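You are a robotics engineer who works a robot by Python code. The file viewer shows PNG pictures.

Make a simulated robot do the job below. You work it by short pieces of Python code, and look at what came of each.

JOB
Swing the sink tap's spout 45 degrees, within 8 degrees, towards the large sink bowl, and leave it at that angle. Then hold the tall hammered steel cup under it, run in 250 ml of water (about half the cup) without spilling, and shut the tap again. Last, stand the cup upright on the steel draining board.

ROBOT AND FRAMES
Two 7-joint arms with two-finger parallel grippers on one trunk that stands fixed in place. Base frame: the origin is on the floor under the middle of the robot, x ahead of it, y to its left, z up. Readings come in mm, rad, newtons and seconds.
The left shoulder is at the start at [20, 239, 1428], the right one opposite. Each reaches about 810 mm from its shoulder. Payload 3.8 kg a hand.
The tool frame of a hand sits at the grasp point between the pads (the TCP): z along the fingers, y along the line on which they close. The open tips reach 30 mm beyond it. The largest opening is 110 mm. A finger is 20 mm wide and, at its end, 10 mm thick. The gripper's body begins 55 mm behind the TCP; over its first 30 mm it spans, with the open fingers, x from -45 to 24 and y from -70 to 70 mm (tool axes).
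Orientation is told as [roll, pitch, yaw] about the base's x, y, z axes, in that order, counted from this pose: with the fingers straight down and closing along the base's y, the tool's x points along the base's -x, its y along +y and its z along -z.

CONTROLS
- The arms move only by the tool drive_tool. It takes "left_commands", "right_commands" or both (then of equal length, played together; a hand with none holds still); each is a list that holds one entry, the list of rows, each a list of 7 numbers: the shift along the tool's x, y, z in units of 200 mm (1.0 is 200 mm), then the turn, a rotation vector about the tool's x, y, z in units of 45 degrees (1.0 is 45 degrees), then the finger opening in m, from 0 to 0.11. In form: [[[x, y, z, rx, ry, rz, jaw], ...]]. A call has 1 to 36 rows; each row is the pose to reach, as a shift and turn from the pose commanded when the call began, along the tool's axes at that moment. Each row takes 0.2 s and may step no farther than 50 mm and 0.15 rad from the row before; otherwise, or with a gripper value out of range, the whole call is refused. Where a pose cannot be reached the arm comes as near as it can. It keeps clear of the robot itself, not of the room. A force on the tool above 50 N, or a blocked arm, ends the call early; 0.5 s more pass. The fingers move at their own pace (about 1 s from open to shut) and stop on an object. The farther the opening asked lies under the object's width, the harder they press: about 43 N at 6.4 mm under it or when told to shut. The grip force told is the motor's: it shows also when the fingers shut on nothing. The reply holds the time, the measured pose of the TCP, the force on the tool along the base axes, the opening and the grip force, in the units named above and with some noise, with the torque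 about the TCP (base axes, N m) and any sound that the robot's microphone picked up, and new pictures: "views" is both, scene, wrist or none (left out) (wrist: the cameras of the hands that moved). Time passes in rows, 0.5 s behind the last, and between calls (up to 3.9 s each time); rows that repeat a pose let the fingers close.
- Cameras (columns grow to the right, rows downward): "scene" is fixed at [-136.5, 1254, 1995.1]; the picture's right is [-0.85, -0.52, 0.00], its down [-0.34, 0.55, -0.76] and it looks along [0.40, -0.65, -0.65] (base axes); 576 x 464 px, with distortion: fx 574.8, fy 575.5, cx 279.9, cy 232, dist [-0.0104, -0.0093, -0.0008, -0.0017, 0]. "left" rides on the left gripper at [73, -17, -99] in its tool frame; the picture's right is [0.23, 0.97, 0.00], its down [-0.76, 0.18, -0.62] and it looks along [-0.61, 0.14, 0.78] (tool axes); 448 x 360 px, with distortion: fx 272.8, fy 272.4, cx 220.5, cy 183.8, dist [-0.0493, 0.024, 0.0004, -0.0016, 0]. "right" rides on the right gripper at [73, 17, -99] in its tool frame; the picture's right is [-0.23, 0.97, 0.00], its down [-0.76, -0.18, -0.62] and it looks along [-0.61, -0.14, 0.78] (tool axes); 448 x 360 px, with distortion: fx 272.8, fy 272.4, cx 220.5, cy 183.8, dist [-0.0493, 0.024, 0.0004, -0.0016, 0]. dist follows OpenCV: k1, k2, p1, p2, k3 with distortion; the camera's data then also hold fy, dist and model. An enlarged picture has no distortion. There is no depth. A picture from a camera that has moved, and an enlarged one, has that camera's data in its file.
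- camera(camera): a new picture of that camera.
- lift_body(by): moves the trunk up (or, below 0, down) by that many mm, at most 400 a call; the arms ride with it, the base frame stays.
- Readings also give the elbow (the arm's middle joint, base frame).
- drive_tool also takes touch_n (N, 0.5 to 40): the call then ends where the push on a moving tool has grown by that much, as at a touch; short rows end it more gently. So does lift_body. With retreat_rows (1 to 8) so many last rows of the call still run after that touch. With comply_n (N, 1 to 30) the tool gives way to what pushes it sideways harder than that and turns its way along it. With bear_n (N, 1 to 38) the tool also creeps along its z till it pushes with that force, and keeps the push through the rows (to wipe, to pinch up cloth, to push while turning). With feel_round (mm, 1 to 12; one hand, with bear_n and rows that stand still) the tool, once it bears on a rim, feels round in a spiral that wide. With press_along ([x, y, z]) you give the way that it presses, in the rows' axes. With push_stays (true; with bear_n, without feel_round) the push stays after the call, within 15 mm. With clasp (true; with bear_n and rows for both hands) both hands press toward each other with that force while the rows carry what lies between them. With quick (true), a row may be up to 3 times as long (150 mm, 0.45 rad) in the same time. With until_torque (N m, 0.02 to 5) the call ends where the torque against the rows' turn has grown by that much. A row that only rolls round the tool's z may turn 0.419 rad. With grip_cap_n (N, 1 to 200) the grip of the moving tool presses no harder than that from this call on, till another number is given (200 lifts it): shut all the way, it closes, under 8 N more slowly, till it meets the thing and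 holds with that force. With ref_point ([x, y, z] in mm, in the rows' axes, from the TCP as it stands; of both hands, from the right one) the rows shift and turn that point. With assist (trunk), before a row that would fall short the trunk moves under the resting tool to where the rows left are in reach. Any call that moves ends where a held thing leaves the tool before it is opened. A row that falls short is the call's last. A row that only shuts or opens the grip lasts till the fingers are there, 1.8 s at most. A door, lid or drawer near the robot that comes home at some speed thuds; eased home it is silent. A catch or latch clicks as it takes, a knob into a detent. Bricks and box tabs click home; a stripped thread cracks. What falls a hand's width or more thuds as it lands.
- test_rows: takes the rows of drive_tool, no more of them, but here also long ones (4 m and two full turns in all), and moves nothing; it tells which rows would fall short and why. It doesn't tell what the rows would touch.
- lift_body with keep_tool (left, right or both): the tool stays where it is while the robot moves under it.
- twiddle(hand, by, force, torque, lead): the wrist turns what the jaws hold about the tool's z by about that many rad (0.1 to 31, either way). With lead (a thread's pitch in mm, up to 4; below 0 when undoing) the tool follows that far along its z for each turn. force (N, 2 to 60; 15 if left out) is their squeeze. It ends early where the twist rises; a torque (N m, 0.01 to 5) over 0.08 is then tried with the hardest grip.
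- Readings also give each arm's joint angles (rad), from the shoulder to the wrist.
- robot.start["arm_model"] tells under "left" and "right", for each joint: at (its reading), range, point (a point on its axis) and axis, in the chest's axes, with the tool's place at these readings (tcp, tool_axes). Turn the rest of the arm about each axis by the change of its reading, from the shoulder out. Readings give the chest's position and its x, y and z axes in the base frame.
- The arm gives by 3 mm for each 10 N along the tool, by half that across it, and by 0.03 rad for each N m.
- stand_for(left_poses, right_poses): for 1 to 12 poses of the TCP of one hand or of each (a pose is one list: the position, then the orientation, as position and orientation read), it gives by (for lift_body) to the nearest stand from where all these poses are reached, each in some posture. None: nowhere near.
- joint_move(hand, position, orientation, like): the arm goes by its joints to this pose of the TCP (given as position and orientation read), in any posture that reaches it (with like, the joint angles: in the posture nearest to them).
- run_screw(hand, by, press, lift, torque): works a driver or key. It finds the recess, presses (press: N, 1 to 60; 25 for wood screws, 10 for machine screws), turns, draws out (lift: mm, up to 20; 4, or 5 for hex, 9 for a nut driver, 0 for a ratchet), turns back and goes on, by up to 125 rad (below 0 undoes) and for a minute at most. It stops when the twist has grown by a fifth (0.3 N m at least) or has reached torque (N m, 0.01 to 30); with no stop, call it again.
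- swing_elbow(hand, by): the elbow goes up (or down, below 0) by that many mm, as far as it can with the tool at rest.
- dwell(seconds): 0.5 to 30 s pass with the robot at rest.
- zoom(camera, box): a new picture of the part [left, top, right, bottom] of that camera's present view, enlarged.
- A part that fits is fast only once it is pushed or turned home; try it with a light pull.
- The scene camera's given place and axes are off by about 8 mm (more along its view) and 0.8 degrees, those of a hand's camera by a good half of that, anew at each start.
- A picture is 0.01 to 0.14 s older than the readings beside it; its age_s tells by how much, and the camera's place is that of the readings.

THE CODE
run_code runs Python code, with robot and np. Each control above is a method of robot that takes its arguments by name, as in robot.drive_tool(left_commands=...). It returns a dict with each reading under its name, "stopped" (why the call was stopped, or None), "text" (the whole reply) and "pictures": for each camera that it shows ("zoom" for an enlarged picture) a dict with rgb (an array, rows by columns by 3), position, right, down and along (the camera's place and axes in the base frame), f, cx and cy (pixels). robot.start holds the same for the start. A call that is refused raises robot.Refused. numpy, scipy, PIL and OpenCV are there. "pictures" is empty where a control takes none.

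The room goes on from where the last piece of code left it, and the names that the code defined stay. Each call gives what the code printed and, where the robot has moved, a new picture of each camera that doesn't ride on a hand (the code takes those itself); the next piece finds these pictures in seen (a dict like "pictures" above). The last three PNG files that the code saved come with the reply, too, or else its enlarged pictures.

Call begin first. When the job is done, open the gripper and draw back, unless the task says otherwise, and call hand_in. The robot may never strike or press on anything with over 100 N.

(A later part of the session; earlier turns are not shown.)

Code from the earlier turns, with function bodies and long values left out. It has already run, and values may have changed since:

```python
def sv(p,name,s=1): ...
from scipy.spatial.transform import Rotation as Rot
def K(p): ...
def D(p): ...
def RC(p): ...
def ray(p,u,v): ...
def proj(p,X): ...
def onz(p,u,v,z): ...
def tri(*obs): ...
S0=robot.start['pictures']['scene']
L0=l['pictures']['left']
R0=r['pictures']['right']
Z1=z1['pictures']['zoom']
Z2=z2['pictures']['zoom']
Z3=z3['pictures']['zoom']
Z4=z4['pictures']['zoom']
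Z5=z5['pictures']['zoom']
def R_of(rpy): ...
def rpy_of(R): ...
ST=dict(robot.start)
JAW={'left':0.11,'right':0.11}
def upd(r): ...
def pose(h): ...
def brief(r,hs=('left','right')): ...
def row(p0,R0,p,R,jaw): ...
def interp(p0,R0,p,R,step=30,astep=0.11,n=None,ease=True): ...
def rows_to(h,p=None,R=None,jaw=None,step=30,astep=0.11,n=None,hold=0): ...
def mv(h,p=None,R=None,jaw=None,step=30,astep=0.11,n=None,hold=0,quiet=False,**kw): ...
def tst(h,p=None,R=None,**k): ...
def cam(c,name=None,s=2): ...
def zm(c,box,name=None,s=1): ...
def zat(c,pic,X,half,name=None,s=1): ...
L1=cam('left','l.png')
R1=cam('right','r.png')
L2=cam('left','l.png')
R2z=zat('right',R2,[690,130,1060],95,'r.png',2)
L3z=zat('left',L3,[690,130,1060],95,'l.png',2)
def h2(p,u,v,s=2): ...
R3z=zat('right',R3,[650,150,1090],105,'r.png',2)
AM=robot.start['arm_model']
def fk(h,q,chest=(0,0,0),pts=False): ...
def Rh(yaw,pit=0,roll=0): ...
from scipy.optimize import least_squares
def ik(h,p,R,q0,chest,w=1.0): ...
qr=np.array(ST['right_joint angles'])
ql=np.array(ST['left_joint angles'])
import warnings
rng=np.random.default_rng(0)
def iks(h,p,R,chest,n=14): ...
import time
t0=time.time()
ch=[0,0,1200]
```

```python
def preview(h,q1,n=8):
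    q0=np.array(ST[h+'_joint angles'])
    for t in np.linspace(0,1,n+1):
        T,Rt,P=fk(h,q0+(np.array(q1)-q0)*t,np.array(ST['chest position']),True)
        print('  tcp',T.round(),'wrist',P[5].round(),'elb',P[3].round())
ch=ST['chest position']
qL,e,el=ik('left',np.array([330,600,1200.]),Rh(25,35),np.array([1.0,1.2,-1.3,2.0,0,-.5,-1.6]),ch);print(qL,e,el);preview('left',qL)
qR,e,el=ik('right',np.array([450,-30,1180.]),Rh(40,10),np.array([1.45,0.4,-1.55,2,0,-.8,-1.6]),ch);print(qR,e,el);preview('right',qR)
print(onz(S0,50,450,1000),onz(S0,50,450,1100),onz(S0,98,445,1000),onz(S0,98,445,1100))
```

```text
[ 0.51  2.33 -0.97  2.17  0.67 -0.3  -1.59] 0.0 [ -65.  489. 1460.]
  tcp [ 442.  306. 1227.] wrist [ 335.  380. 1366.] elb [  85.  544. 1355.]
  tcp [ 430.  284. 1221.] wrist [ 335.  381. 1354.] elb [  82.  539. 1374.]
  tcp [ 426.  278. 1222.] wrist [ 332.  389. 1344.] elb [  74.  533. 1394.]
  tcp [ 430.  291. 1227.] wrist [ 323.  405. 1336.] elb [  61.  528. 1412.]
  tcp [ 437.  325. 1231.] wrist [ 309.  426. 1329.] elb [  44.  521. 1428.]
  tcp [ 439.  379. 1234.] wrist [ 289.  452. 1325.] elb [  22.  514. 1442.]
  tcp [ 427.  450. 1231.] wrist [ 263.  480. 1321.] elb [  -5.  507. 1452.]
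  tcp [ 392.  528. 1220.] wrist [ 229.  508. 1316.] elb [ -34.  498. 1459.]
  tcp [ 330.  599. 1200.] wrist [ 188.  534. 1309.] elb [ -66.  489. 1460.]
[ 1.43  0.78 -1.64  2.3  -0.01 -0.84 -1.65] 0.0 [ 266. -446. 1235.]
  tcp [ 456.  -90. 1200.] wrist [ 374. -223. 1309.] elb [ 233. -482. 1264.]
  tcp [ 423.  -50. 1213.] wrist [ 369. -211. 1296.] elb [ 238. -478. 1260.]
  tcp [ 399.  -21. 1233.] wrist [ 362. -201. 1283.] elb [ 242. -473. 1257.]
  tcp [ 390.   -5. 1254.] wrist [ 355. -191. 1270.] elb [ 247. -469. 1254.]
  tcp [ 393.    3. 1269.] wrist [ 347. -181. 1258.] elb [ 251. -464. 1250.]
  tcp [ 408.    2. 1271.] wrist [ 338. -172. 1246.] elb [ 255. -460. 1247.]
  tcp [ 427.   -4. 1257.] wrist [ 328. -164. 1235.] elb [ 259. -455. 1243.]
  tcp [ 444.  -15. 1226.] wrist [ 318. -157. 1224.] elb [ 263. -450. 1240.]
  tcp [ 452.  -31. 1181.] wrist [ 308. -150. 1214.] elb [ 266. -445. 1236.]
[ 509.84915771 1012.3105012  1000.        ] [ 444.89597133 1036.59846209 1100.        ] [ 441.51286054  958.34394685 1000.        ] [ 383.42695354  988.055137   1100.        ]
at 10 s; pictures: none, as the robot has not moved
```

```python
for seed in ([0.3,1.1,-0.3,1.6,0,-.3,-2.0],[0.8,1.3,-0.9,1.6,0,-.3,-1.6],[0.8,1.3,-0.9,1.6,-1.5,.3,0],[0.0,1.1,0,1.6,-1.5,.3,0]):
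    print(seed)
    print('  pre',ik('left',np.array([330,600,1150.]),Rh(25,30),np.array(seed),ch,3))
    print('  pick',ik('left',np.array([372,794,955.]),Rh(35,15),np.array(seed),[0,0,1200],3))
r=upd(robot.joint_move(hand='right',position=[450,-30,1180],orientation=list(rpy_of(Rh(40,10))),like=list(qR)));brief(r)
R4=cam('right','r.png')
```

```text
[0.3, 1.1, -0.3, 1.6, 0, -0.3, -2.0]
  pre (array([ 0.73,  2.16, -1.21,  2.2 ,  0.23, -0.44, -1.38]), 0.1, array([ -76.,  522., 1397.]))
  pick (array([ 0.06,  1.65, -0.9 ,  1.29, -0.91, -0.52, -0.19]), 0.3, array([  38.,  562., 1203.]))
[0.8, 1.3, -0.9, 1.6, 0, -0.3, -1.6]
  pre (array([ 0.76,  2.15, -1.23,  2.2 ,  0.27, -0.45, -1.43]), 0.0, array([ -80.,  523., 1391.]))
  pick (array([ 0.54,  1.63, -1.33,  1.29, -0.92, -0.49, -0.24]), 0.3, array([  30.,  562., 1196.]))
[0.8, 1.3, -0.9, 1.6, -1.5, 0.3, 0]
  pre (array([ 1.41,  2.09, -1.58,  2.2 , -2.47,  0.62,  1.07]), 0.2, array([-114.,  532., 1295.]))
  pick (array([ 0.49,  1.63, -1.28,  1.29, -0.92, -0.49, -0.23]), 0.1, array([  31.,  562., 1197.]))
[0.0, 1.1, 0, 1.6, -1.5, 0.3, 0]
  pre (array([-0.47,  0.78,  0.99,  2.2 , -2.34,  1.21,  0.3 ]), 0.1, array([ -62.,  483., 1077.]))
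  pick (array([-0.26,  0.87,  0.65,  1.29, -2.26,  0.32, -0.05]), 0.1, array([  -7.,  496., 1006.]))
left [442.6, 306.8, 1226.3] [ -1.6 -43.1 -32.3] F [0.6, -0.9, -1.1] M [-0.01, 0.03, 0.04] gap 110.2 g 0.1 elb [84.7, 542.9, 1359.1] q [-0.457, 1.836, 0.614, 2.114, -1.365, 0.819, -3.007]
right [451.0, -31.6, 1180.4] [  -0.5   80.1 -140.6] F [0.1, 0.1, -0.5] M [-0.01, 0.0, 0.03] gap 110.0 g 0.1 elb [265.0, -445.5, 1232.1] q [1.391, 0.787, -1.62, 2.306, -0.019, -0.833, -1.667]
t 13.0 stopped None chest [0.7, -0.5, 1278.1]
at 13 s; pictures: scene, r.png
```

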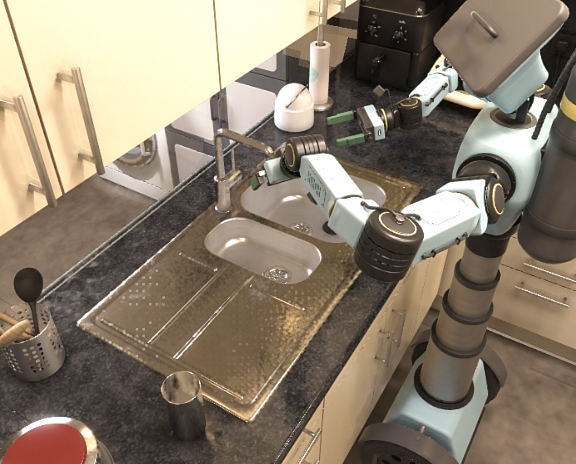

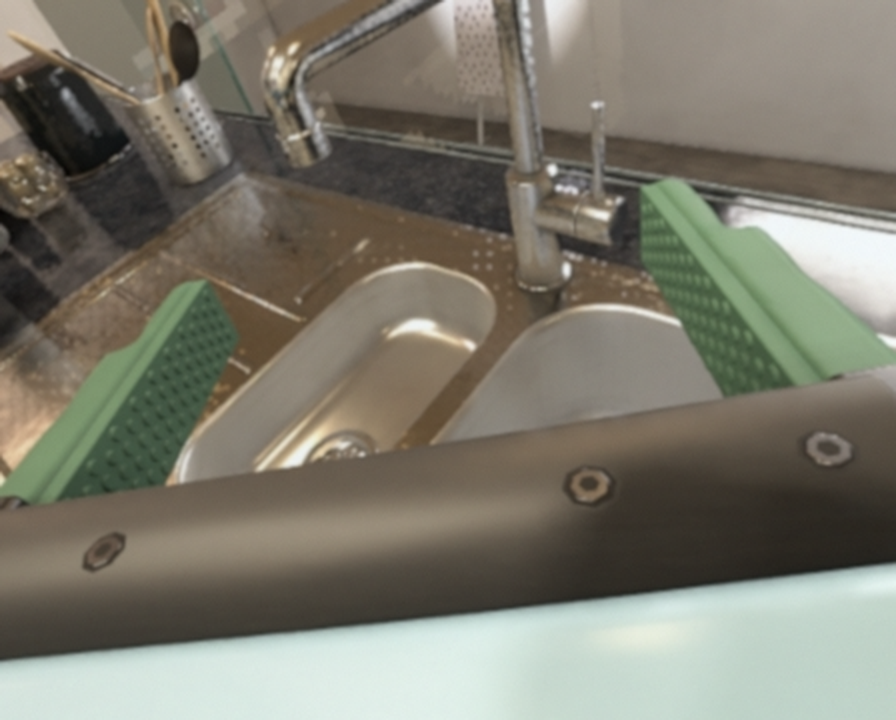

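```python
print('outlet',tri(h2(R4,310,155),h2(R3z,672,390),h2(L3z,270,385)))
qL,e,el=ik('left',np.array([340,620,1170.]),Rh(28,35),np.array([0.8,1.8,-1.3,2.0,0,-.5,-1.4]),ST['chest position']);print(qL,e,el);preview('left',qL,5)
r=upd(robot.joint_move(hand='left',position=[340,620,1170],orientation=list(rpy_of(Rh(28,35))),like=list(qL)));brief(r,['left'])
L4=cam('left','l.png')
Rs=Rh(28,5); OUT0=np.array([565,158,1138.])
pre=OUT0-Rs[:,2]*80
tst('right',pre,Rs)
r=mv('right',pre,Rs)
R5=cam('right','r.png')
print(proj(R5,[[565,158,1125],[566,158,1142],[753,78.5,1073]])*2)
```

```text
outlet (array([ 564.6,  162.4, 1130.2]), [8.1, 7.6, 1.9])
[ 0.45  2.23 -0.99  2.11  0.45 -0.36 -1.39] 0.0 [ -43.  508. 1445.]
  tcp [ 443.  307. 1226.] wrist [ 336.  380. 1365.] elb [  87.  545. 1358.]
  tcp [ 434.  287. 1216.] wrist [ 337.  392. 1341.] elb [  80.  539. 1383.]
  tcp [ 442.  312. 1216.] wrist [ 326.  419. 1322.] elb [  62.  533. 1406.]
  tcp [ 450.  385. 1214.] wrist [ 301.  458. 1306.] elb [  36.  526. 1426.]
  tcp [ 426.  499. 1201.] wrist [ 260.  503. 1294.] elb [   0.  518. 1440.]
  tcp [ 341.  619. 1170.] wrist [ 203.  546. 1279.] elb [ -42.  508. 1445.]
left [339.0, 621.2, 1169.8] [   0.2   55.1 -151.8] F [-0.2, -0.2, -0.4] M [-0.01, 0.01, -0.04] gap 110.2 g 0.0 elb [-40.3, 506.3, 1449.5] q [0.417, 2.255, -0.974, 2.108, 0.426, -0.346, -1.339]
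t 16.2 stopped None chest [0.1, 0.0, 1272.9]
every row is in reach
right [492.8, 121.0, 1144.0] [   2.1   84.8 -149.7] F [0.3, 0.6, -0.4] M [-0.01, -0.02, 0.02] gap 110.0 g 0.0 elb [327.0, -268.8, 1174.3] q [1.262, 0.18, -1.614, 1.84, -0.223, -1.176, -1.599]
t 17.9 stopped None chest [-0.3, -0.2, 1273.2]
[[452.01789484 240.67923621]
 [442.68646155 196.30822424]
 [739.38374755 145.14069299]]
at 18 s; pictures: scene, l.png, r.png
```

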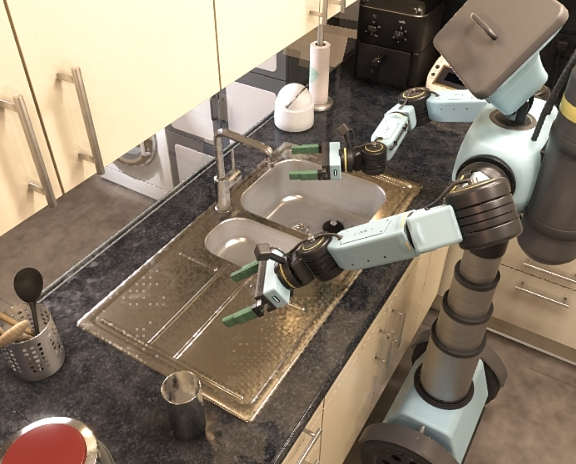

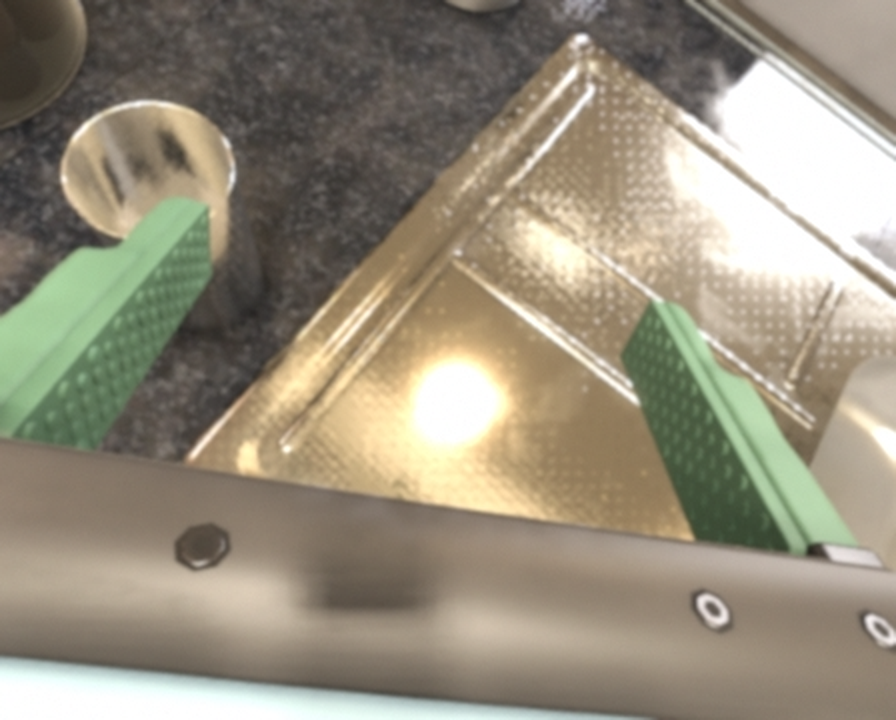

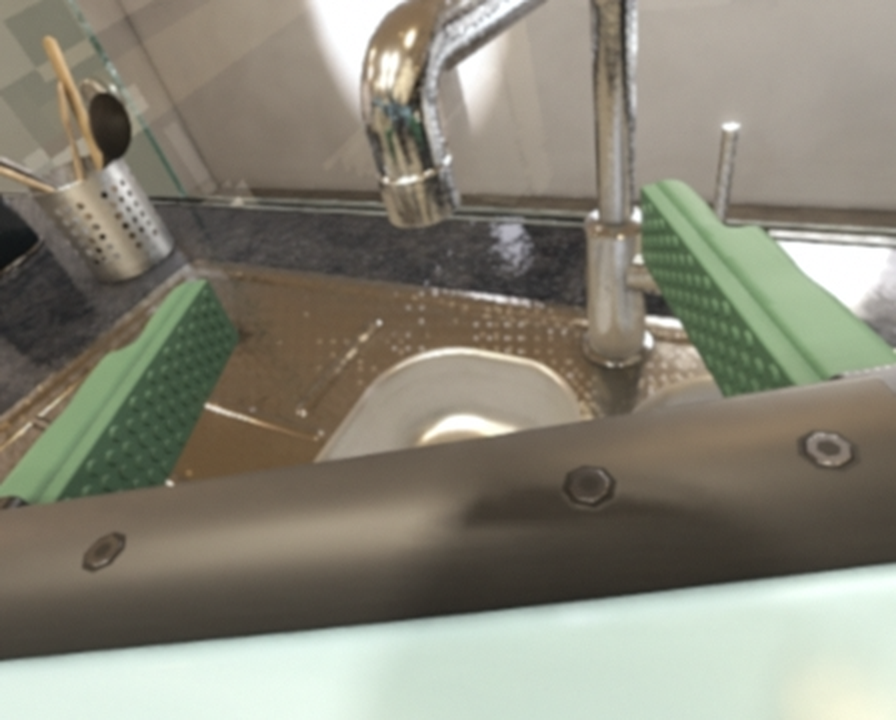

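```python
def corr(p,c):
    q=dict(p);M=RC(p)
    q['position']=np.array(p['position'])+M.T@c[:3]
    M2=Rot.from_rotvec(np.radians(c[3:])).as_matrix()@M
    q['right'],q['down'],q['along']=M2
    return q
OB={ 'lever':[('s',Z1,226,175,1),('l',Z3,136,229,1),('r',Z4,209,468,1.5),('s',Z5,405,88,1.5),('r',R2z,231,455,2),('l',L3z,409,477,2),('r',R3z,122,382,2),('r',R4,598,105,2),('r',R5,731,126,2)],
 'ring':[('r',R3z,678,438,2),('l',L3z,257,447,2),('r',R5,415,170,2),('r',R4,302,133,2),('s',Z5,756,202,1.5)],
 'outlet':[('r',R3z,672,390,2),('l',L3z,270,385,2),('r',R5,425,208,2),('r',R4,310,152,2),('s',Z5,757,247,1.5)],
 'btop':[('r',R2z,346,298,2),('l',L3z,579,327,2),('r',R3z,222,240,2),('r',R5,614,222,2),('r',R4,531,172,2),('s',Z5,304,343,1.5),('r',Z4,331,338,1.5)],
 'rfar':[('r',R2z,692,116,2),('r',R3z,532,89,2),('r',R5,379,322,2),('r',R4,365,242,2),('l',L4,836,285,2),('l',L1,470,160,2),('l',L2,460,250,2),('s',S0,360,508,2)],
 'rnear':[('r',R5,302,413,2),('r',R4,298,303,2),('l',L4,792,388,2),('l',L1,497,80,2),('l',L2,490,178,2),('s',S0,433,540,2)],
 'rend':[('l',L4,286,447,2),('s',Z2,550,215,1)],
 'rlong':[('l',L4,459,256,2),('s',Z2,243,38,1),('l',L2,838,173,2),('l',L1,800,67,2)],
 'bigdrain':[('l',L0,168,142,2),('r',R0,438,199,2),('r',R1,399,77,2),('s',S0,602,458,2)],
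 'smdrain':[('l',L0,352,140,2),('r',R0,652,102,2),('r',R1,740,52,2),('s',S0,553,548,2)],
}
def ba(OB,verbose=True):
    names=list(OB); X0=np.array([tri(*[h2(p,u,v,s) for c,p,u,v,s in OB[n]])[0] for n in names])
    ix={'l':0,'r':1,'s':2}; sg=np.array([[4,4,4,.45,.45,.45]]*2+[[8,8,10,.8,.8,.8]])
    def f(x,det=False):
        C=x[:18].reshape(3,6);X=x[18:].reshape(-1,3);res=[];dd={}
        for n,Xi in zip(names,X):
            dd[n]=[]
            for c,p,u,v,s in OB[n]:
                o,d=ray(*h2(corr(p,C[ix[c]]),u,v,s)); e=(Xi-o)-d*(d@(Xi-o)); sig=np.hypot(1.0,0.003*np.linalg.norm(Xi-o))
                res+=list(e/sig); dd[n].append(round(float(np.linalg.norm(e)),1))
        return dd if det else np.r_[res,(C/sg).ravel()]
    s=least_squares(f,np.r_[np.zeros(18),X0.ravel()],loss='soft_l1')
    C=s.x[:18].reshape(3,6);X=dict(zip(names,s.x[18:].reshape(-1,3)))
    if verbose:
        print(C.round(2)); dd=f(s.x,True)
        for n in names: print(n,X[n].round(1),dd[n])
    return dict(left=C[0],right=C[1],scene=C[2]),X
CAL,PT=ba(OB)
p,R=pose('right')
tips=[p+R@np.array([x,y,30]) for y in(-55,55) for x in(10,-10)]
print(proj(R5,tips)*2,proj(corr(R5,CAL['right']),tips)*2)
p,R=pose('left')
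tips=[p+R@np.array([x,y,30]) for y in(-55,55) for x in(10,-10)]
print(proj(L4,tips)*2,proj(corr(L4,CAL['left']),tips)*2)
```

```text
[[-0.28 -1.98  4.69  0.25 -0.08 -0.07]
 [ 5.7   6.39  6.17 -0.28  0.17  0.14]
 [ 0.06 -4.44  6.25 -0.19  0.05  0.06]]
lever [ 750.5   82.  1077.6] [2.6, 2.6, 1.9, 1.0, 0.5, 0.5, 2.1, 0.5, 0.4]
ring [ 565.   161.4 1144.6] [0.8, 1.2, 0.5, 1.4, 0.7]
outlet [ 564.9  161.9 1130.3] [0.8, 0.3, 0.0, 1.3, 1.5]
btop [ 751.   146.3 1013.7] [0.8, 0.6, 2.4, 0.9, 0.4, 3.7, 0.8]
rfar [732.5 374.3 899.2] [1.4, 0.4, 2.0, 9.5, 0.7, 0.5, 3.0, 2.6]
rnear [608.2 373.5 902.8] [1.0, 2.9, 1.5, 3.1, 1.5, 3.9]
rend [318.9 672.8 904.7] [0.1, 1.0]
rlong [509.3 665.  905.7] [2.6, 3.4, 3.0, 0.8]
bigdrain [583.  -48.8 749.5] [0.3, 3.2, 1.5, 3.0]
smdrain [494.8 240.2 824.4] [1.1, 2.2, 1.3, 4.6]
[[237.10181189 297.86899283]
 [267.44178128 354.18232185]
 [647.01032292 210.94419413]
 [647.29386564 280.08124544]] [[209.4551807  273.18275403]
 [242.77673828 333.58641346]
 [634.59828454 179.69919059]
 [636.17692256 254.5899522 ]]
[[227.77755621 213.50158938]
 [227.90424633 282.75188573]
 [639.35725638 301.98081508]
 [609.3551204  357.99519015]] [[219.91263967 213.87091597]
 [220.82147449 285.35681609]
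 [645.95352317 304.64064238]
 [614.50354518 361.95635584]]
at 18 s; pictures: none, as the robot has not moved
```

```python
def C(p,c): return corr(p,CAL[c])
AX=np.array([750.6,146.3]);RAD=186.3
def outl(phi,z=1141.): 
    a=np.radians(phi); return np.array([AX[0]-RAD*np.cos(a),AX[1]-RAD*np.sin(a),z])
Rs=Rh(18,5)
r=mv('right',outl(-4.7)-Rs[:,2]*70,Rs,jaw=0.06)
r=mv('right',outl(-4.7)-Rs[:,2]*8,Rs,step=15,touch_n=6)
R6=cam('right','r.png')
print(proj(C(R6,'right'),[PT['ring'],PT['outlet']])*2)
zm('scene',[230,110,330,190],'z.png')
```

```text
right [497.9, 141.2, 1146.7] [  -4.4   85.  -166.7] F [-0.5, -0.7, -0.6] M [0.03, 0.0, 0.0] gap 60.5 g 0.1 elb [323.3, -214.0, 1165.5] q [1.236, 0.021, -1.592, 1.705, -0.244, -1.377, -1.599]
t 18.8 stopped None chest [-0.2, -0.3, 1273.2]
right [557.4, 159.5, 1141.5] [   3.7   85.  -158.5] F [-1.1, 1.1, -0.2] M [0.0, 0.01, 0.03] gap 60.5 g 0.0 elb [327.6, -193.6, 1174.8] q [1.258, -0.051, -1.574, 1.431, -0.23, -1.175, -1.58]
t 21.9 stopped None chest [-0.2, 0.1, 1273.2]
[[406.57175911 295.1410607 ]
 [420.00896486 342.74353372]]
at 22 s; pictures: scene, r.png, z.png
```

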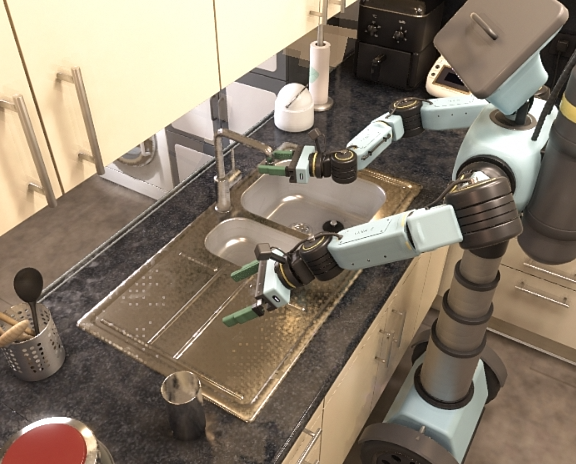

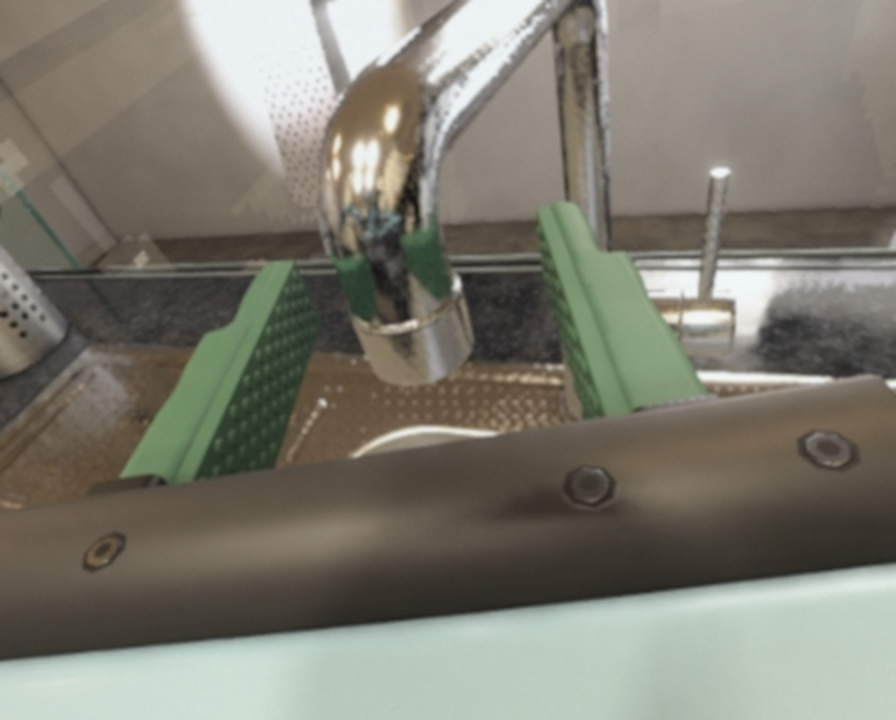

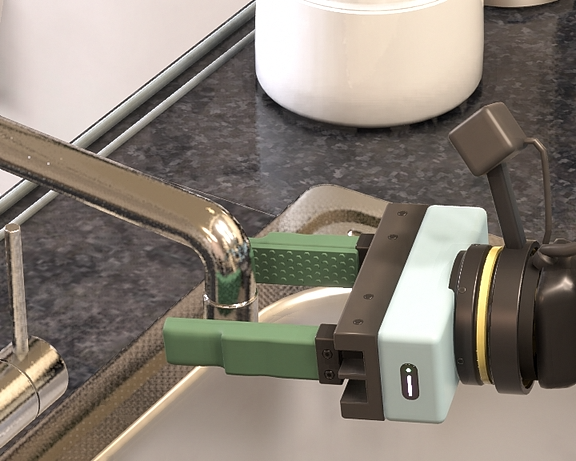

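```python
def path(h,poses,jaw=None,hold=0,quiet=False,**kw):
    p0,R0=pose(h); j=JAW[h] if jaw is None else jaw; JAW[h]=j
    rs=[[float(x) for x in row(p0,R0,p,R,j)] for p,R in poses]; rs+=[rs[-1]]*hold
    r=upd(robot.drive_tool(**{h+'_commands':[rs]},**kw))
    if not quiet: brief(r,(h,))
    return r
r=mv('right',jaw=0.033,hold=2)
def sp(phi):
    R=Rh(18+(phi+4.7)*17/46,5); return outl(phi)-R[:,2]*8,R
r=path('right',[sp(f) for f in np.linspace(-4.7,12,9)[1:]],touch_n=14)
R7=cam('right','r.png')
```

```text
right [557.4, 159.5, 1141.5] [   3.5   85.  -158.5] F [-0.4, -0.6, -0.5] M [0.05, 0.04, -0.02] gap 33.3 g 0.0 elb [327.6, -193.6, 1174.8] q [1.258, -0.051, -1.574, 1.431, -0.23, -1.175, -1.58]
t 22.9 stopped None chest [-0.2, 0.1, 1273.2]
right [561.5, 105.1, 1141.8] [ 1.000e-01  8.490e+01 -1.557e+02] F [-0.4, 0.4, 0.3] M [-0.03, 0.0, -0.01] gap 33.3 g 0.1 elb [326.8, -267.4, 1178.8] q [1.269, 0.175, -1.574, 1.627, -0.222, -1.035, -1.578]
t 25.6 stopped None chest [-0.3, 0.1, 1273.2]
at 26 s; pictures: scene, r.png
```

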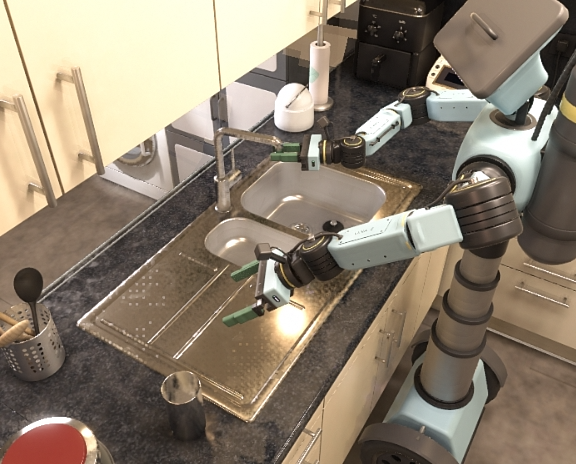

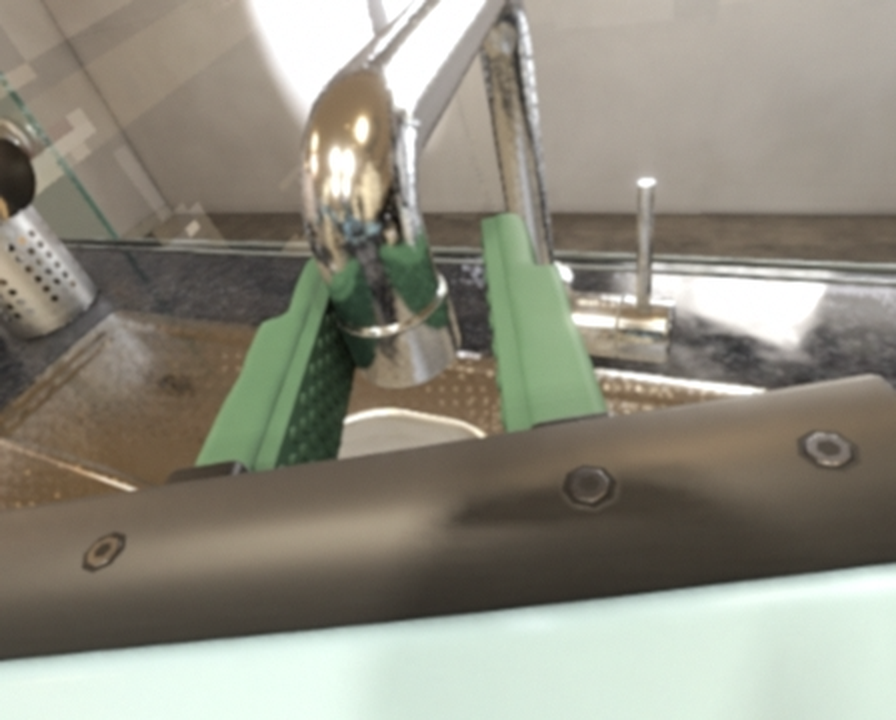

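```python
fs=list(np.linspace(12,38,14)[1:])+[39.3,40.3,41.0,41.5,41.8]
r=path('right',[sp(f) for f in fs],hold=2,touch_n=14)
R8=cam('right','r0.png')
r=mv('right',jaw=0.07,hold=2)
p,R=pose('right')
r=mv('right',p-R[:,2]*90,step=20)
R9=cam('right','r.png')
Z6=zm('scene',[200,90,340,202],'z.png',1.5)
for ph in (35,40,41,45): print(ph,(proj(C(R9,'right'),outl(ph,1144.6))*2).round(),(proj(C(Z6,'scene'),outl(ph,1144.6))*1.5).round())
```

```text
right [603.6, 19.3, 1142.6] [   0.5   85.  -144. ] F [-2.5, 3.4, -0.6] M [-0.03, -0.01, 0.02] gap 34.0 g 1.7 elb [313.4, -355.3, 1193.2] q [1.302, 0.457, -1.562, 1.627, -0.236, -0.557, -1.531]
t 30.6 stopped None chest [0.3, 0.7, 1274.8]
right [603.5, 19.5, 1142.6] [   0.6   85.  -143.8] F [0.3, 0.1, 0.1] M [0.01, -0.01, 0.02] gap 69.4 g 0.1 elb [314.4, -355.1, 1194.2] q [1.302, 0.456, -1.564, 1.628, -0.234, -0.559, -1.532]
t 32.6 stopped None chest [0.2, 0.6, 1274.7]
right [532.1, -35.2, 1151.2] [   0.7   84.9 -143.6] F [0.0, 0.1, -0.6] M [-0.03, 0.0, 0.03] gap 69.4 g 0.1 elb [274.4, -424.0, 1195.4] q [1.279, 0.7, -1.573, 1.997, -0.239, -0.684, -1.555]
t 34.1 stopped None chest [0.4, 0.8, 1274.7]
35 [[361. 177.]] [[515. 296.]]
40 [[405. 166.]] [[511. 278.]]
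41 [[414. 164.]] [[510. 274.]]
45 [[449. 154.]] [[504. 260.]]
at 34 s; pictures: scene, r0.png, r.png, z.png
```

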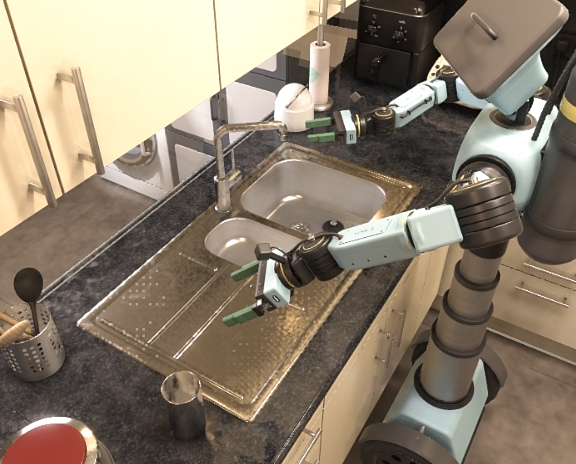

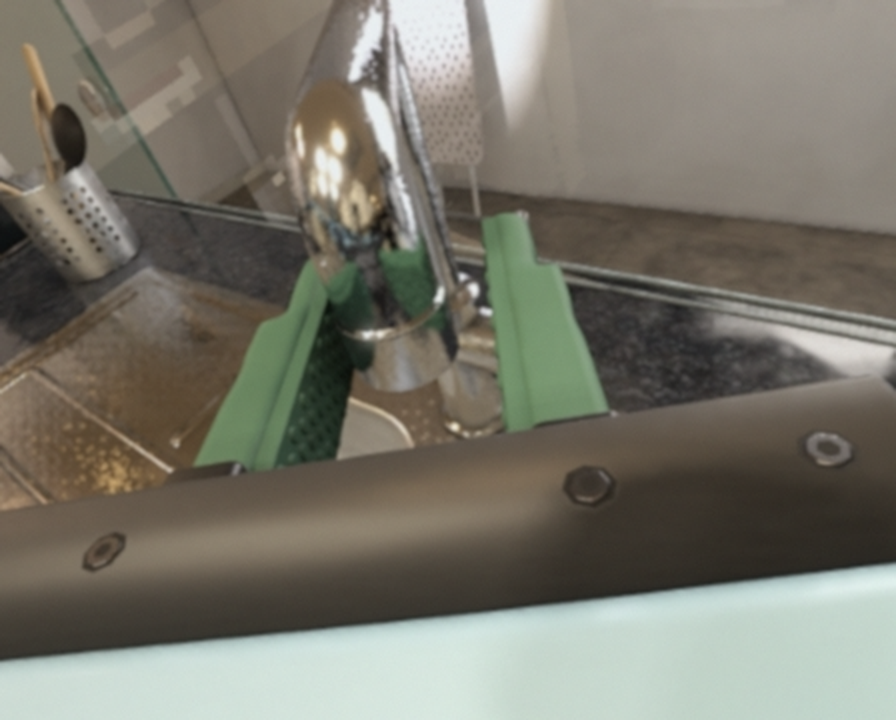

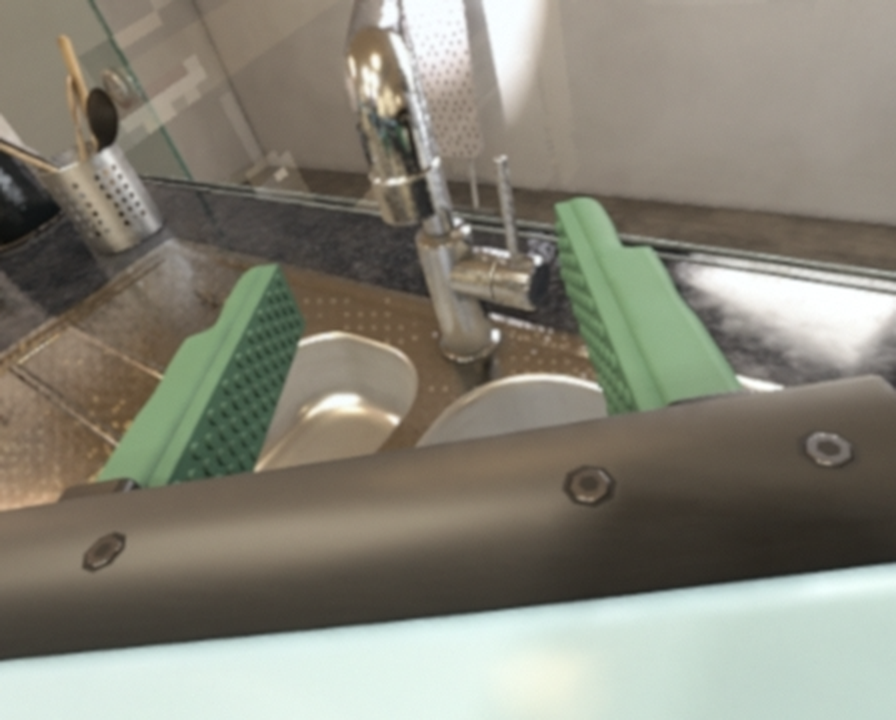

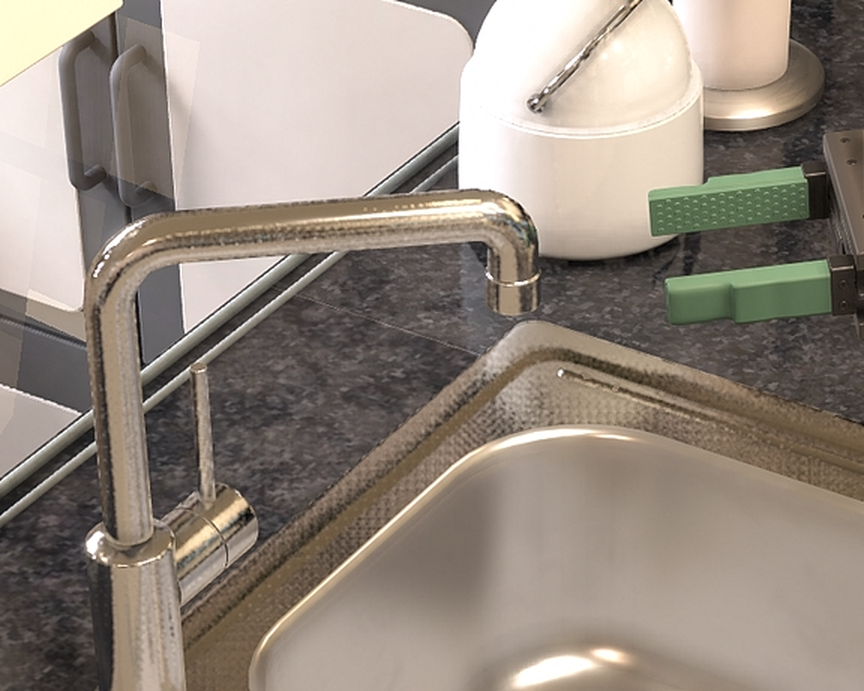

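```python
print('ring',tri(h2(C(R9,'right'),399,168),h2(C(Z6,'scene'),513,275,1.5)))
r=mv('right',[470,-100,1220],Rh(45,15),jaw=0.11)
r=upd(robot.lift_body(by=-65)); brief(r)
tst('left',[315,735,1090],Rh(42,32))
r=mv('left',[315,735,1090],Rh(42,32))
L5=cam('left','l.png')
Z7=zm('scene',[130,350,240,450],'z.png',1.5)
```

```text
ring (array([ 605.9,   27.1, 1146. ]), [0.9, 0.9])
right [469.6, -100.5, 1216.9] [  -1.5   75.2 -136.7] F [-0.1, -0.3, 0.7] M [0.01, -0.02, -0.01] gap 109.4 g 0.1 elb [211.5, -496.8, 1301.6] q [1.745, 1.019, -1.801, 2.258, 0.361, -0.457, -1.82]
t 35.4 stopped None chest [0.3, 0.8, 1274.7]
left [339.2, 620.8, 1104.9] [  -0.2   54.9 -152.2] F [-0.1, 0.0, 0.8] M [-0.01, -0.01, 0.0] gap 110.2 g 0.0 elb [-39.8, 501.7, 1384.5] q [0.417, 2.255, -0.972, 2.108, 0.424, -0.344, -1.34]
right [470.4, -100.6, 1154.0] [  -1.    75.3 -136.3] F [0.2, -0.3, -0.1] M [0.02, 0.04, -0.03] gap 109.4 g 0.1 elb [208.9, -496.4, 1239.0] q [1.765, 1.018, -1.819, 2.258, 0.353, -0.456, -1.805]
t 36.7 stopped None chest [0.3, -0.1, 1208.6]
every row is in reach
left [314.9, 734.3, 1090.4] [   0.5   57.6 -137.9] F [-0.1, -0.3, -0.4] M [0.02, 0.02, -0.01] gap 110.2 g 0.0 elb [-31.6, 520.1, 1353.1] q [0.435, 2.15, -1.086, 1.824, 0.394, -0.337, -1.271]
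t 38.0 stopped None chest [0.5, -0.2, 1208.6]
at 38 s; pictures: scene, l.png, z.png
```

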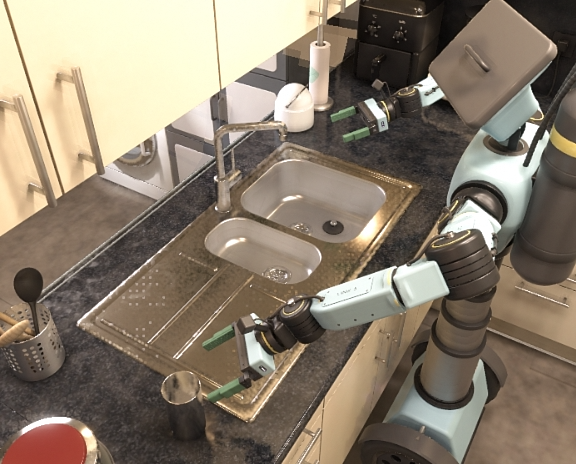

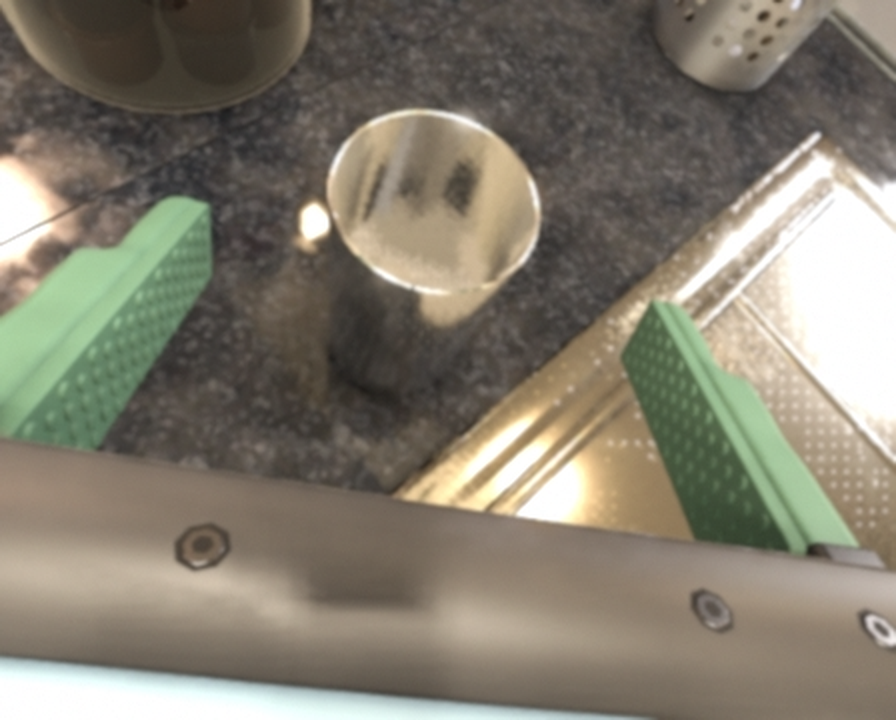

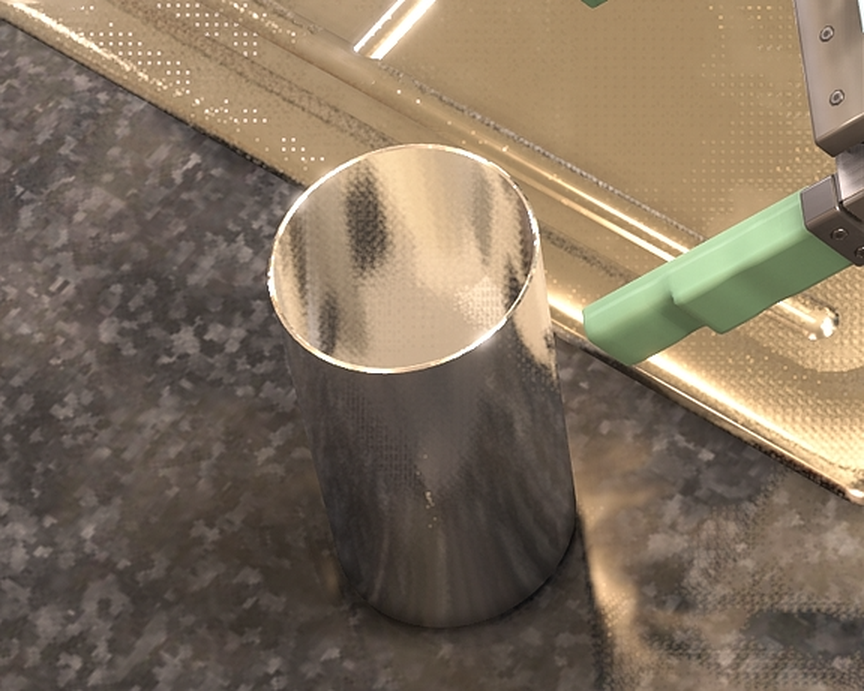

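```python
def fitc(sets,x0,zfix=None):
    def f(x):
        z=x[2] if zfix is None else zfix; res=[]
        for p,s,pts in sets:
            for u,v in pts:
                X=onz(*h2(p,u,v,s),z); res.append(np.hypot(X[0]-x[0],X[1]-x[1])-x[3])
        return np.array(res)
    s=least_squares(f,x0); return s.x.round(1),f(s.x).round(1)
rimL5=(C(L5,'left'),2,[(420,110),(328,195),(540,215),(445,293),(370,268),(510,150),(360,130),(510,272)])
rimL4=(C(L4,'left'),2,[(150,101),(62,170),(234,170),(100,232),(90,120),(210,122)])
rimZ=(C(Z7,'scene'),1.5,[(428,144),(269,280),(540,240),(385,372),(310,190),(505,175),(490,335),(300,342)])
print(fitc([rimL5,rimL4,rimZ],[372,794,1033,38]))
print(fitc([rimL5,rimL4],[372,794,1033,38]))
for z in (890,895,900): print(z,fitc([(C(Z7,'scene'),1.5,[(440,628),(380,612),(345,580),(510,610),(560,570),(577,525)])],[372,794,z,35],z))
print(robot.dwell(seconds=2)['text'])
```

```text
(array([ 375.5,  787.5, 1039.2,   38.1]), array([-1.1,  0.1,  0.4,  1. ,  1.3, -1.4, -1.5,  0.4,  1.8,  0.3, -0.5,
        0.2,  1.5,  0.6,  0.1,  0.4, -0.5, -0.7, -0.2, -1.1, -1.2, -0. ]))
(array([ 375.2,  787.4, 1039.2,   38.4]), array([-1.1, -0.3,  0.2,  0.4,  0.7, -1.3, -1.6, -0. ,  1.9, -0. , -0.7,
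       -0.4,  1.4,  0.7]))
890 (array([382.4, 780.7, 851.1,  38.2]), array([-0.1, -0.2,  0.2, -0.2,  0.7, -0.4]))
895 (array([380.1, 782.8, 915.3,  38.1]), array([-0.1, -0.2,  0.2, -0.2,  0.7, -0.4]))
900 (array([377.8, 784.9, 900. ,  37.9]), array([-0.1, -0.2,  0.2, -0.2,  0.7, -0.4]))
time_s: 40.0
left_position: [315.2, 733.9, 1090.6]
left_orientation: [0.007, 1.007, -2.399]
left_contact_force: [0.9, -0.6, 0.8]
left_mean force: [0.03, -0.01, -0.01]
left_moment: [0.02, 0.01, -0.02]
left_finger_gap: 110.2
left_grip_force: 0.1
left_joint angles: [0.429, 2.15, -1.079, 1.829, 0.4, -0.351, -1.269]
left_elbow: [-31.6, 520.1, 1353.1]
right_position: [470.1, -100.7, 1152.7]
right_orientation: [-0.021, 1.313, -2.381]
right_contact_force: [0.0, -0.4, 0.1]
right_mean force: [0.06, -0.21, 0.03]
right_moment: [0.0, 0.02, -0.02]
right_finger_gap: 109.4
right_grip_force: 0.0
right_joint angles: [1.763, 1.018, -1.819, 2.257, 0.351, -0.456, -1.805]
right_elbow: [208.9, -496.4, 1239.0]
trunk travel left (down, up): [-306.0, 264.0]
chest position: [0.5, -0.1, 1208.6]
chest axes: [[1.0, 0.0, 0.0], [0.0, 1.0, 0.0], [0.0, 0.0, 1.0]]
at 40 s; pictures: scene
```

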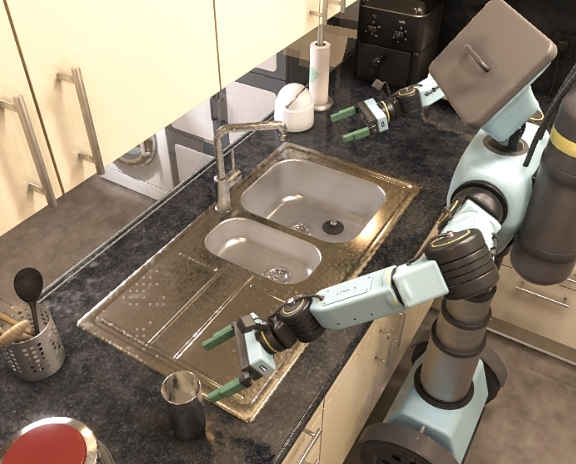

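```python
CUP=np.array([375.5,787.5]); Rg=Rh(42,15); dg=np.array([np.cos(np.radians(42)),np.sin(np.radians(42)),0])
G=np.array([*CUP,957.])-dg*2
pre=G-dg*90+[0,0,12]
tst('left',pre,Rg)
r=mv('left',pre,Rg,step=20)
L6=cam('left','l.png')
print(proj(C(L6,'left'),[[*CUP,1039],[*CUP,957],[*CUP,900]])*2)
```

```text
every row is in reach
left [308.3, 725.6, 969.4] [  -0.4   75.5 -138.1] F [-0.3, -0.2, 0.0] M [0.04, 0.04, -0.01] gap 110.2 g 0.1 elb [-28.5, 556.2, 1232.6] q [0.976, 1.827, -1.799, 1.772, -0.576, -0.792, -0.637]
t 41.8 stopped None chest [0.5, -0.2, 1208.6]
[[ 530.80121323 -146.74318835]
 [ 447.63107509  167.00820663]
 [ 416.54405435  284.018216  ]]
at 42 s; pictures: scene, l.png
```

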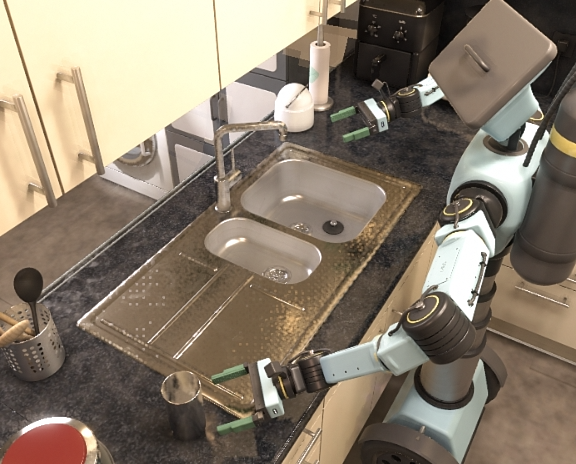

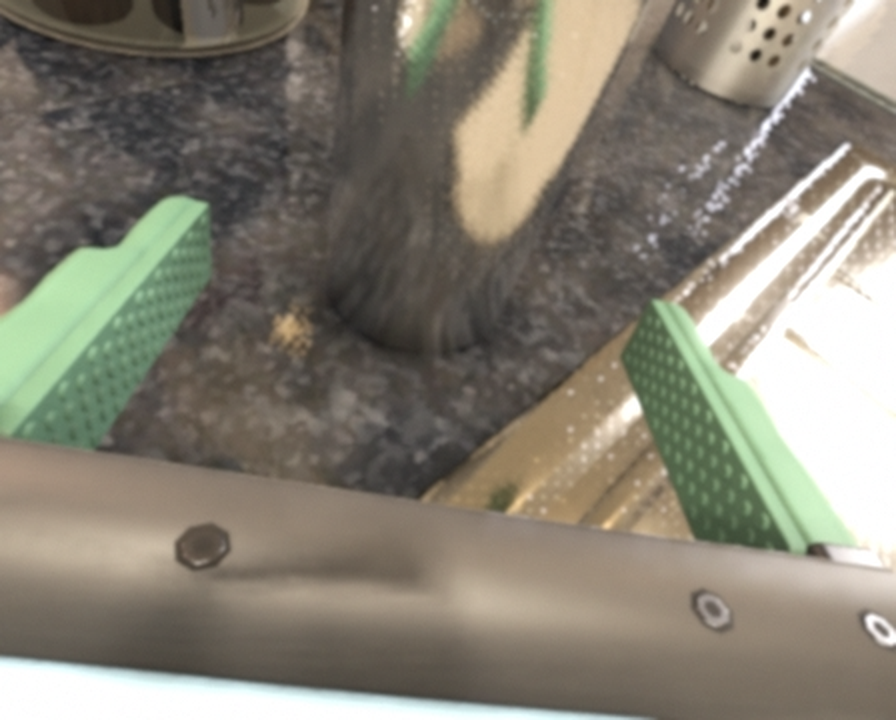

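```python
r=mv('left',G,Rg,step=12,touch_n=4)
if r['stopped'] is None:
    r=mv('left',G,Rg,jaw=0.0,hold=7,grip_cap_n=25)
L7=cam('left','l.png')
zm('scene',[130,340,290,464],'z.png',1.5)
```

```text
left [374.3, 786.9, 955.6] [  -0.5   74.9 -138.2] F [-0.6, -0.9, -0.1] M [0.01, 0.02, -0.01] gap 110.2 g 0.0 elb [30.8, 561.4, 1194.9] q [0.988, 1.609, -1.73, 1.365, -0.571, -0.578, -0.588]
t 45.9 stopped None chest [0.4, -0.1, 1208.6]
left [375.1, 785.6, 957.3] [   0.9   75.  -137.3] F [-0.4, 0.2, 0.2] M [0.02, 0.04, 0.0] gap 73.3 g 21.7 elb [33.3, 560.5, 1195.6] q [0.988, 1.614, -1.728, 1.367, -0.585, -0.569, -0.574]
t 47.6 stopped None chest [0.5, -0.1, 1208.6]
at 48 s; pictures: scene, l.png, z.png
```

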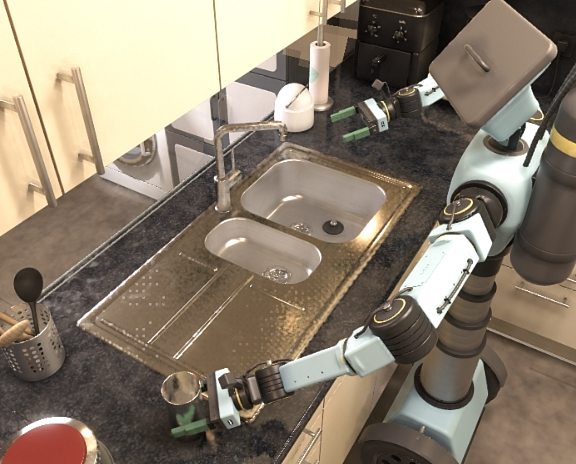

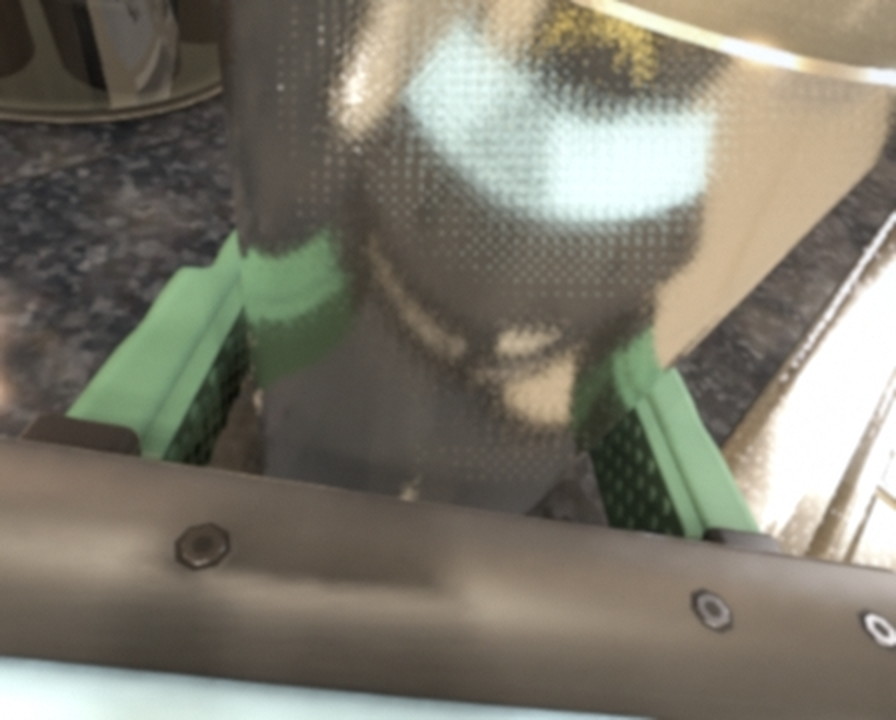

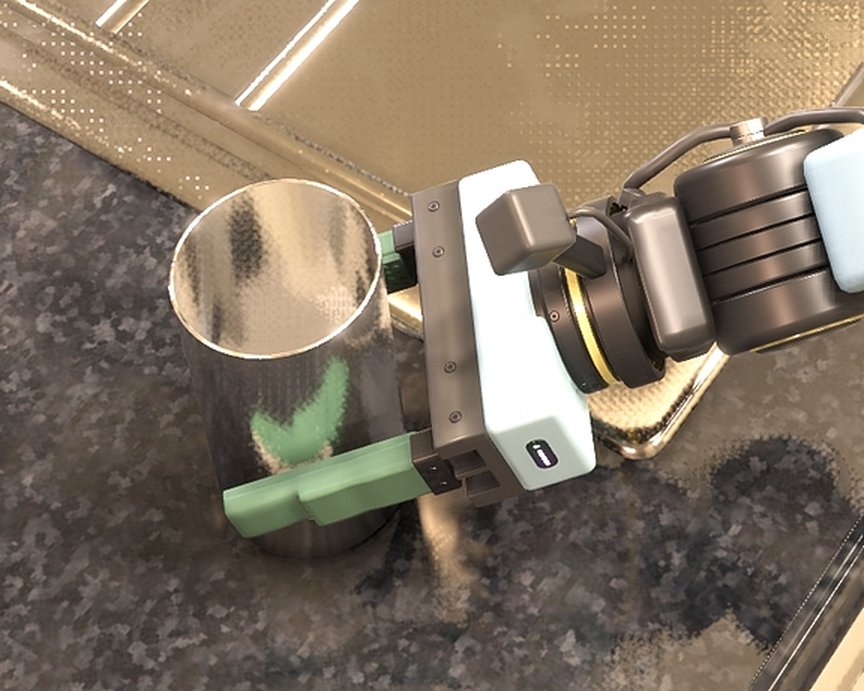

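```python
p,R=pose('left'); CUPL_R=R.copy(); CUP_in_L=R.T@(np.array([376.3,786.7,900])-p); UP_in_L=R.T@np.array([0,0,1.]); print(CUP_in_L,UP_in_L)
r=mv('left',p+[0,0,100],Rg,step=15)
def weigh(s=2,hs=('left','right')):
    r=upd(robot.dwell(seconds=s)); print('t',r['time_s'],{h:r[h+'_mean force'] for h in hs},{h:r[h+'_moment'] for h in hs}); return r
weigh(3)
W=[([440,560,1060],0),([450,300,1060],-45),([440,60,1040],-90)]
p0,R0=pose('left');ps=[];a,b=p0,R0
for p,y in W:
    ps+=interp(a,b,p,Rh(y,15),step=40,astep=0.14); a,b=np.array(p,float),Rh(y,15)
print(len(ps),robot.test_rows(left_commands=[[[float(x) for x in row(p0,R0,p,R,0.0)] for p,R in ps]])['text'])
```

```text
[-54.92627465  -0.24172345  16.40079032] [ 0.96592662  0.0038821  -0.25878697]
left [373.4, 785.9, 1057.0] [  -0.9   74.9 -139.1] F [0.3, 0.5, -1.2] M [0.01, -0.03, 0.01] gap 73.3 g 22.8 elb [-14.1, 561.3, 1228.6] q [0.993, 1.794, -1.459, 1.538, -0.176, -0.456, -1.089]
t 49.4 stopped None chest [0.3, -0.1, 1204.7]
t 52.4 {'left': [-0.05, -0.05, -1.72], 'right': [-0.1, 0.04, 0.1]} {'left': [-0.01, -0.02, 0.0], 'right': [-0.01, -0.01, 0.0]}
20 every row is in reach
at 52 s; pictures: scene
```

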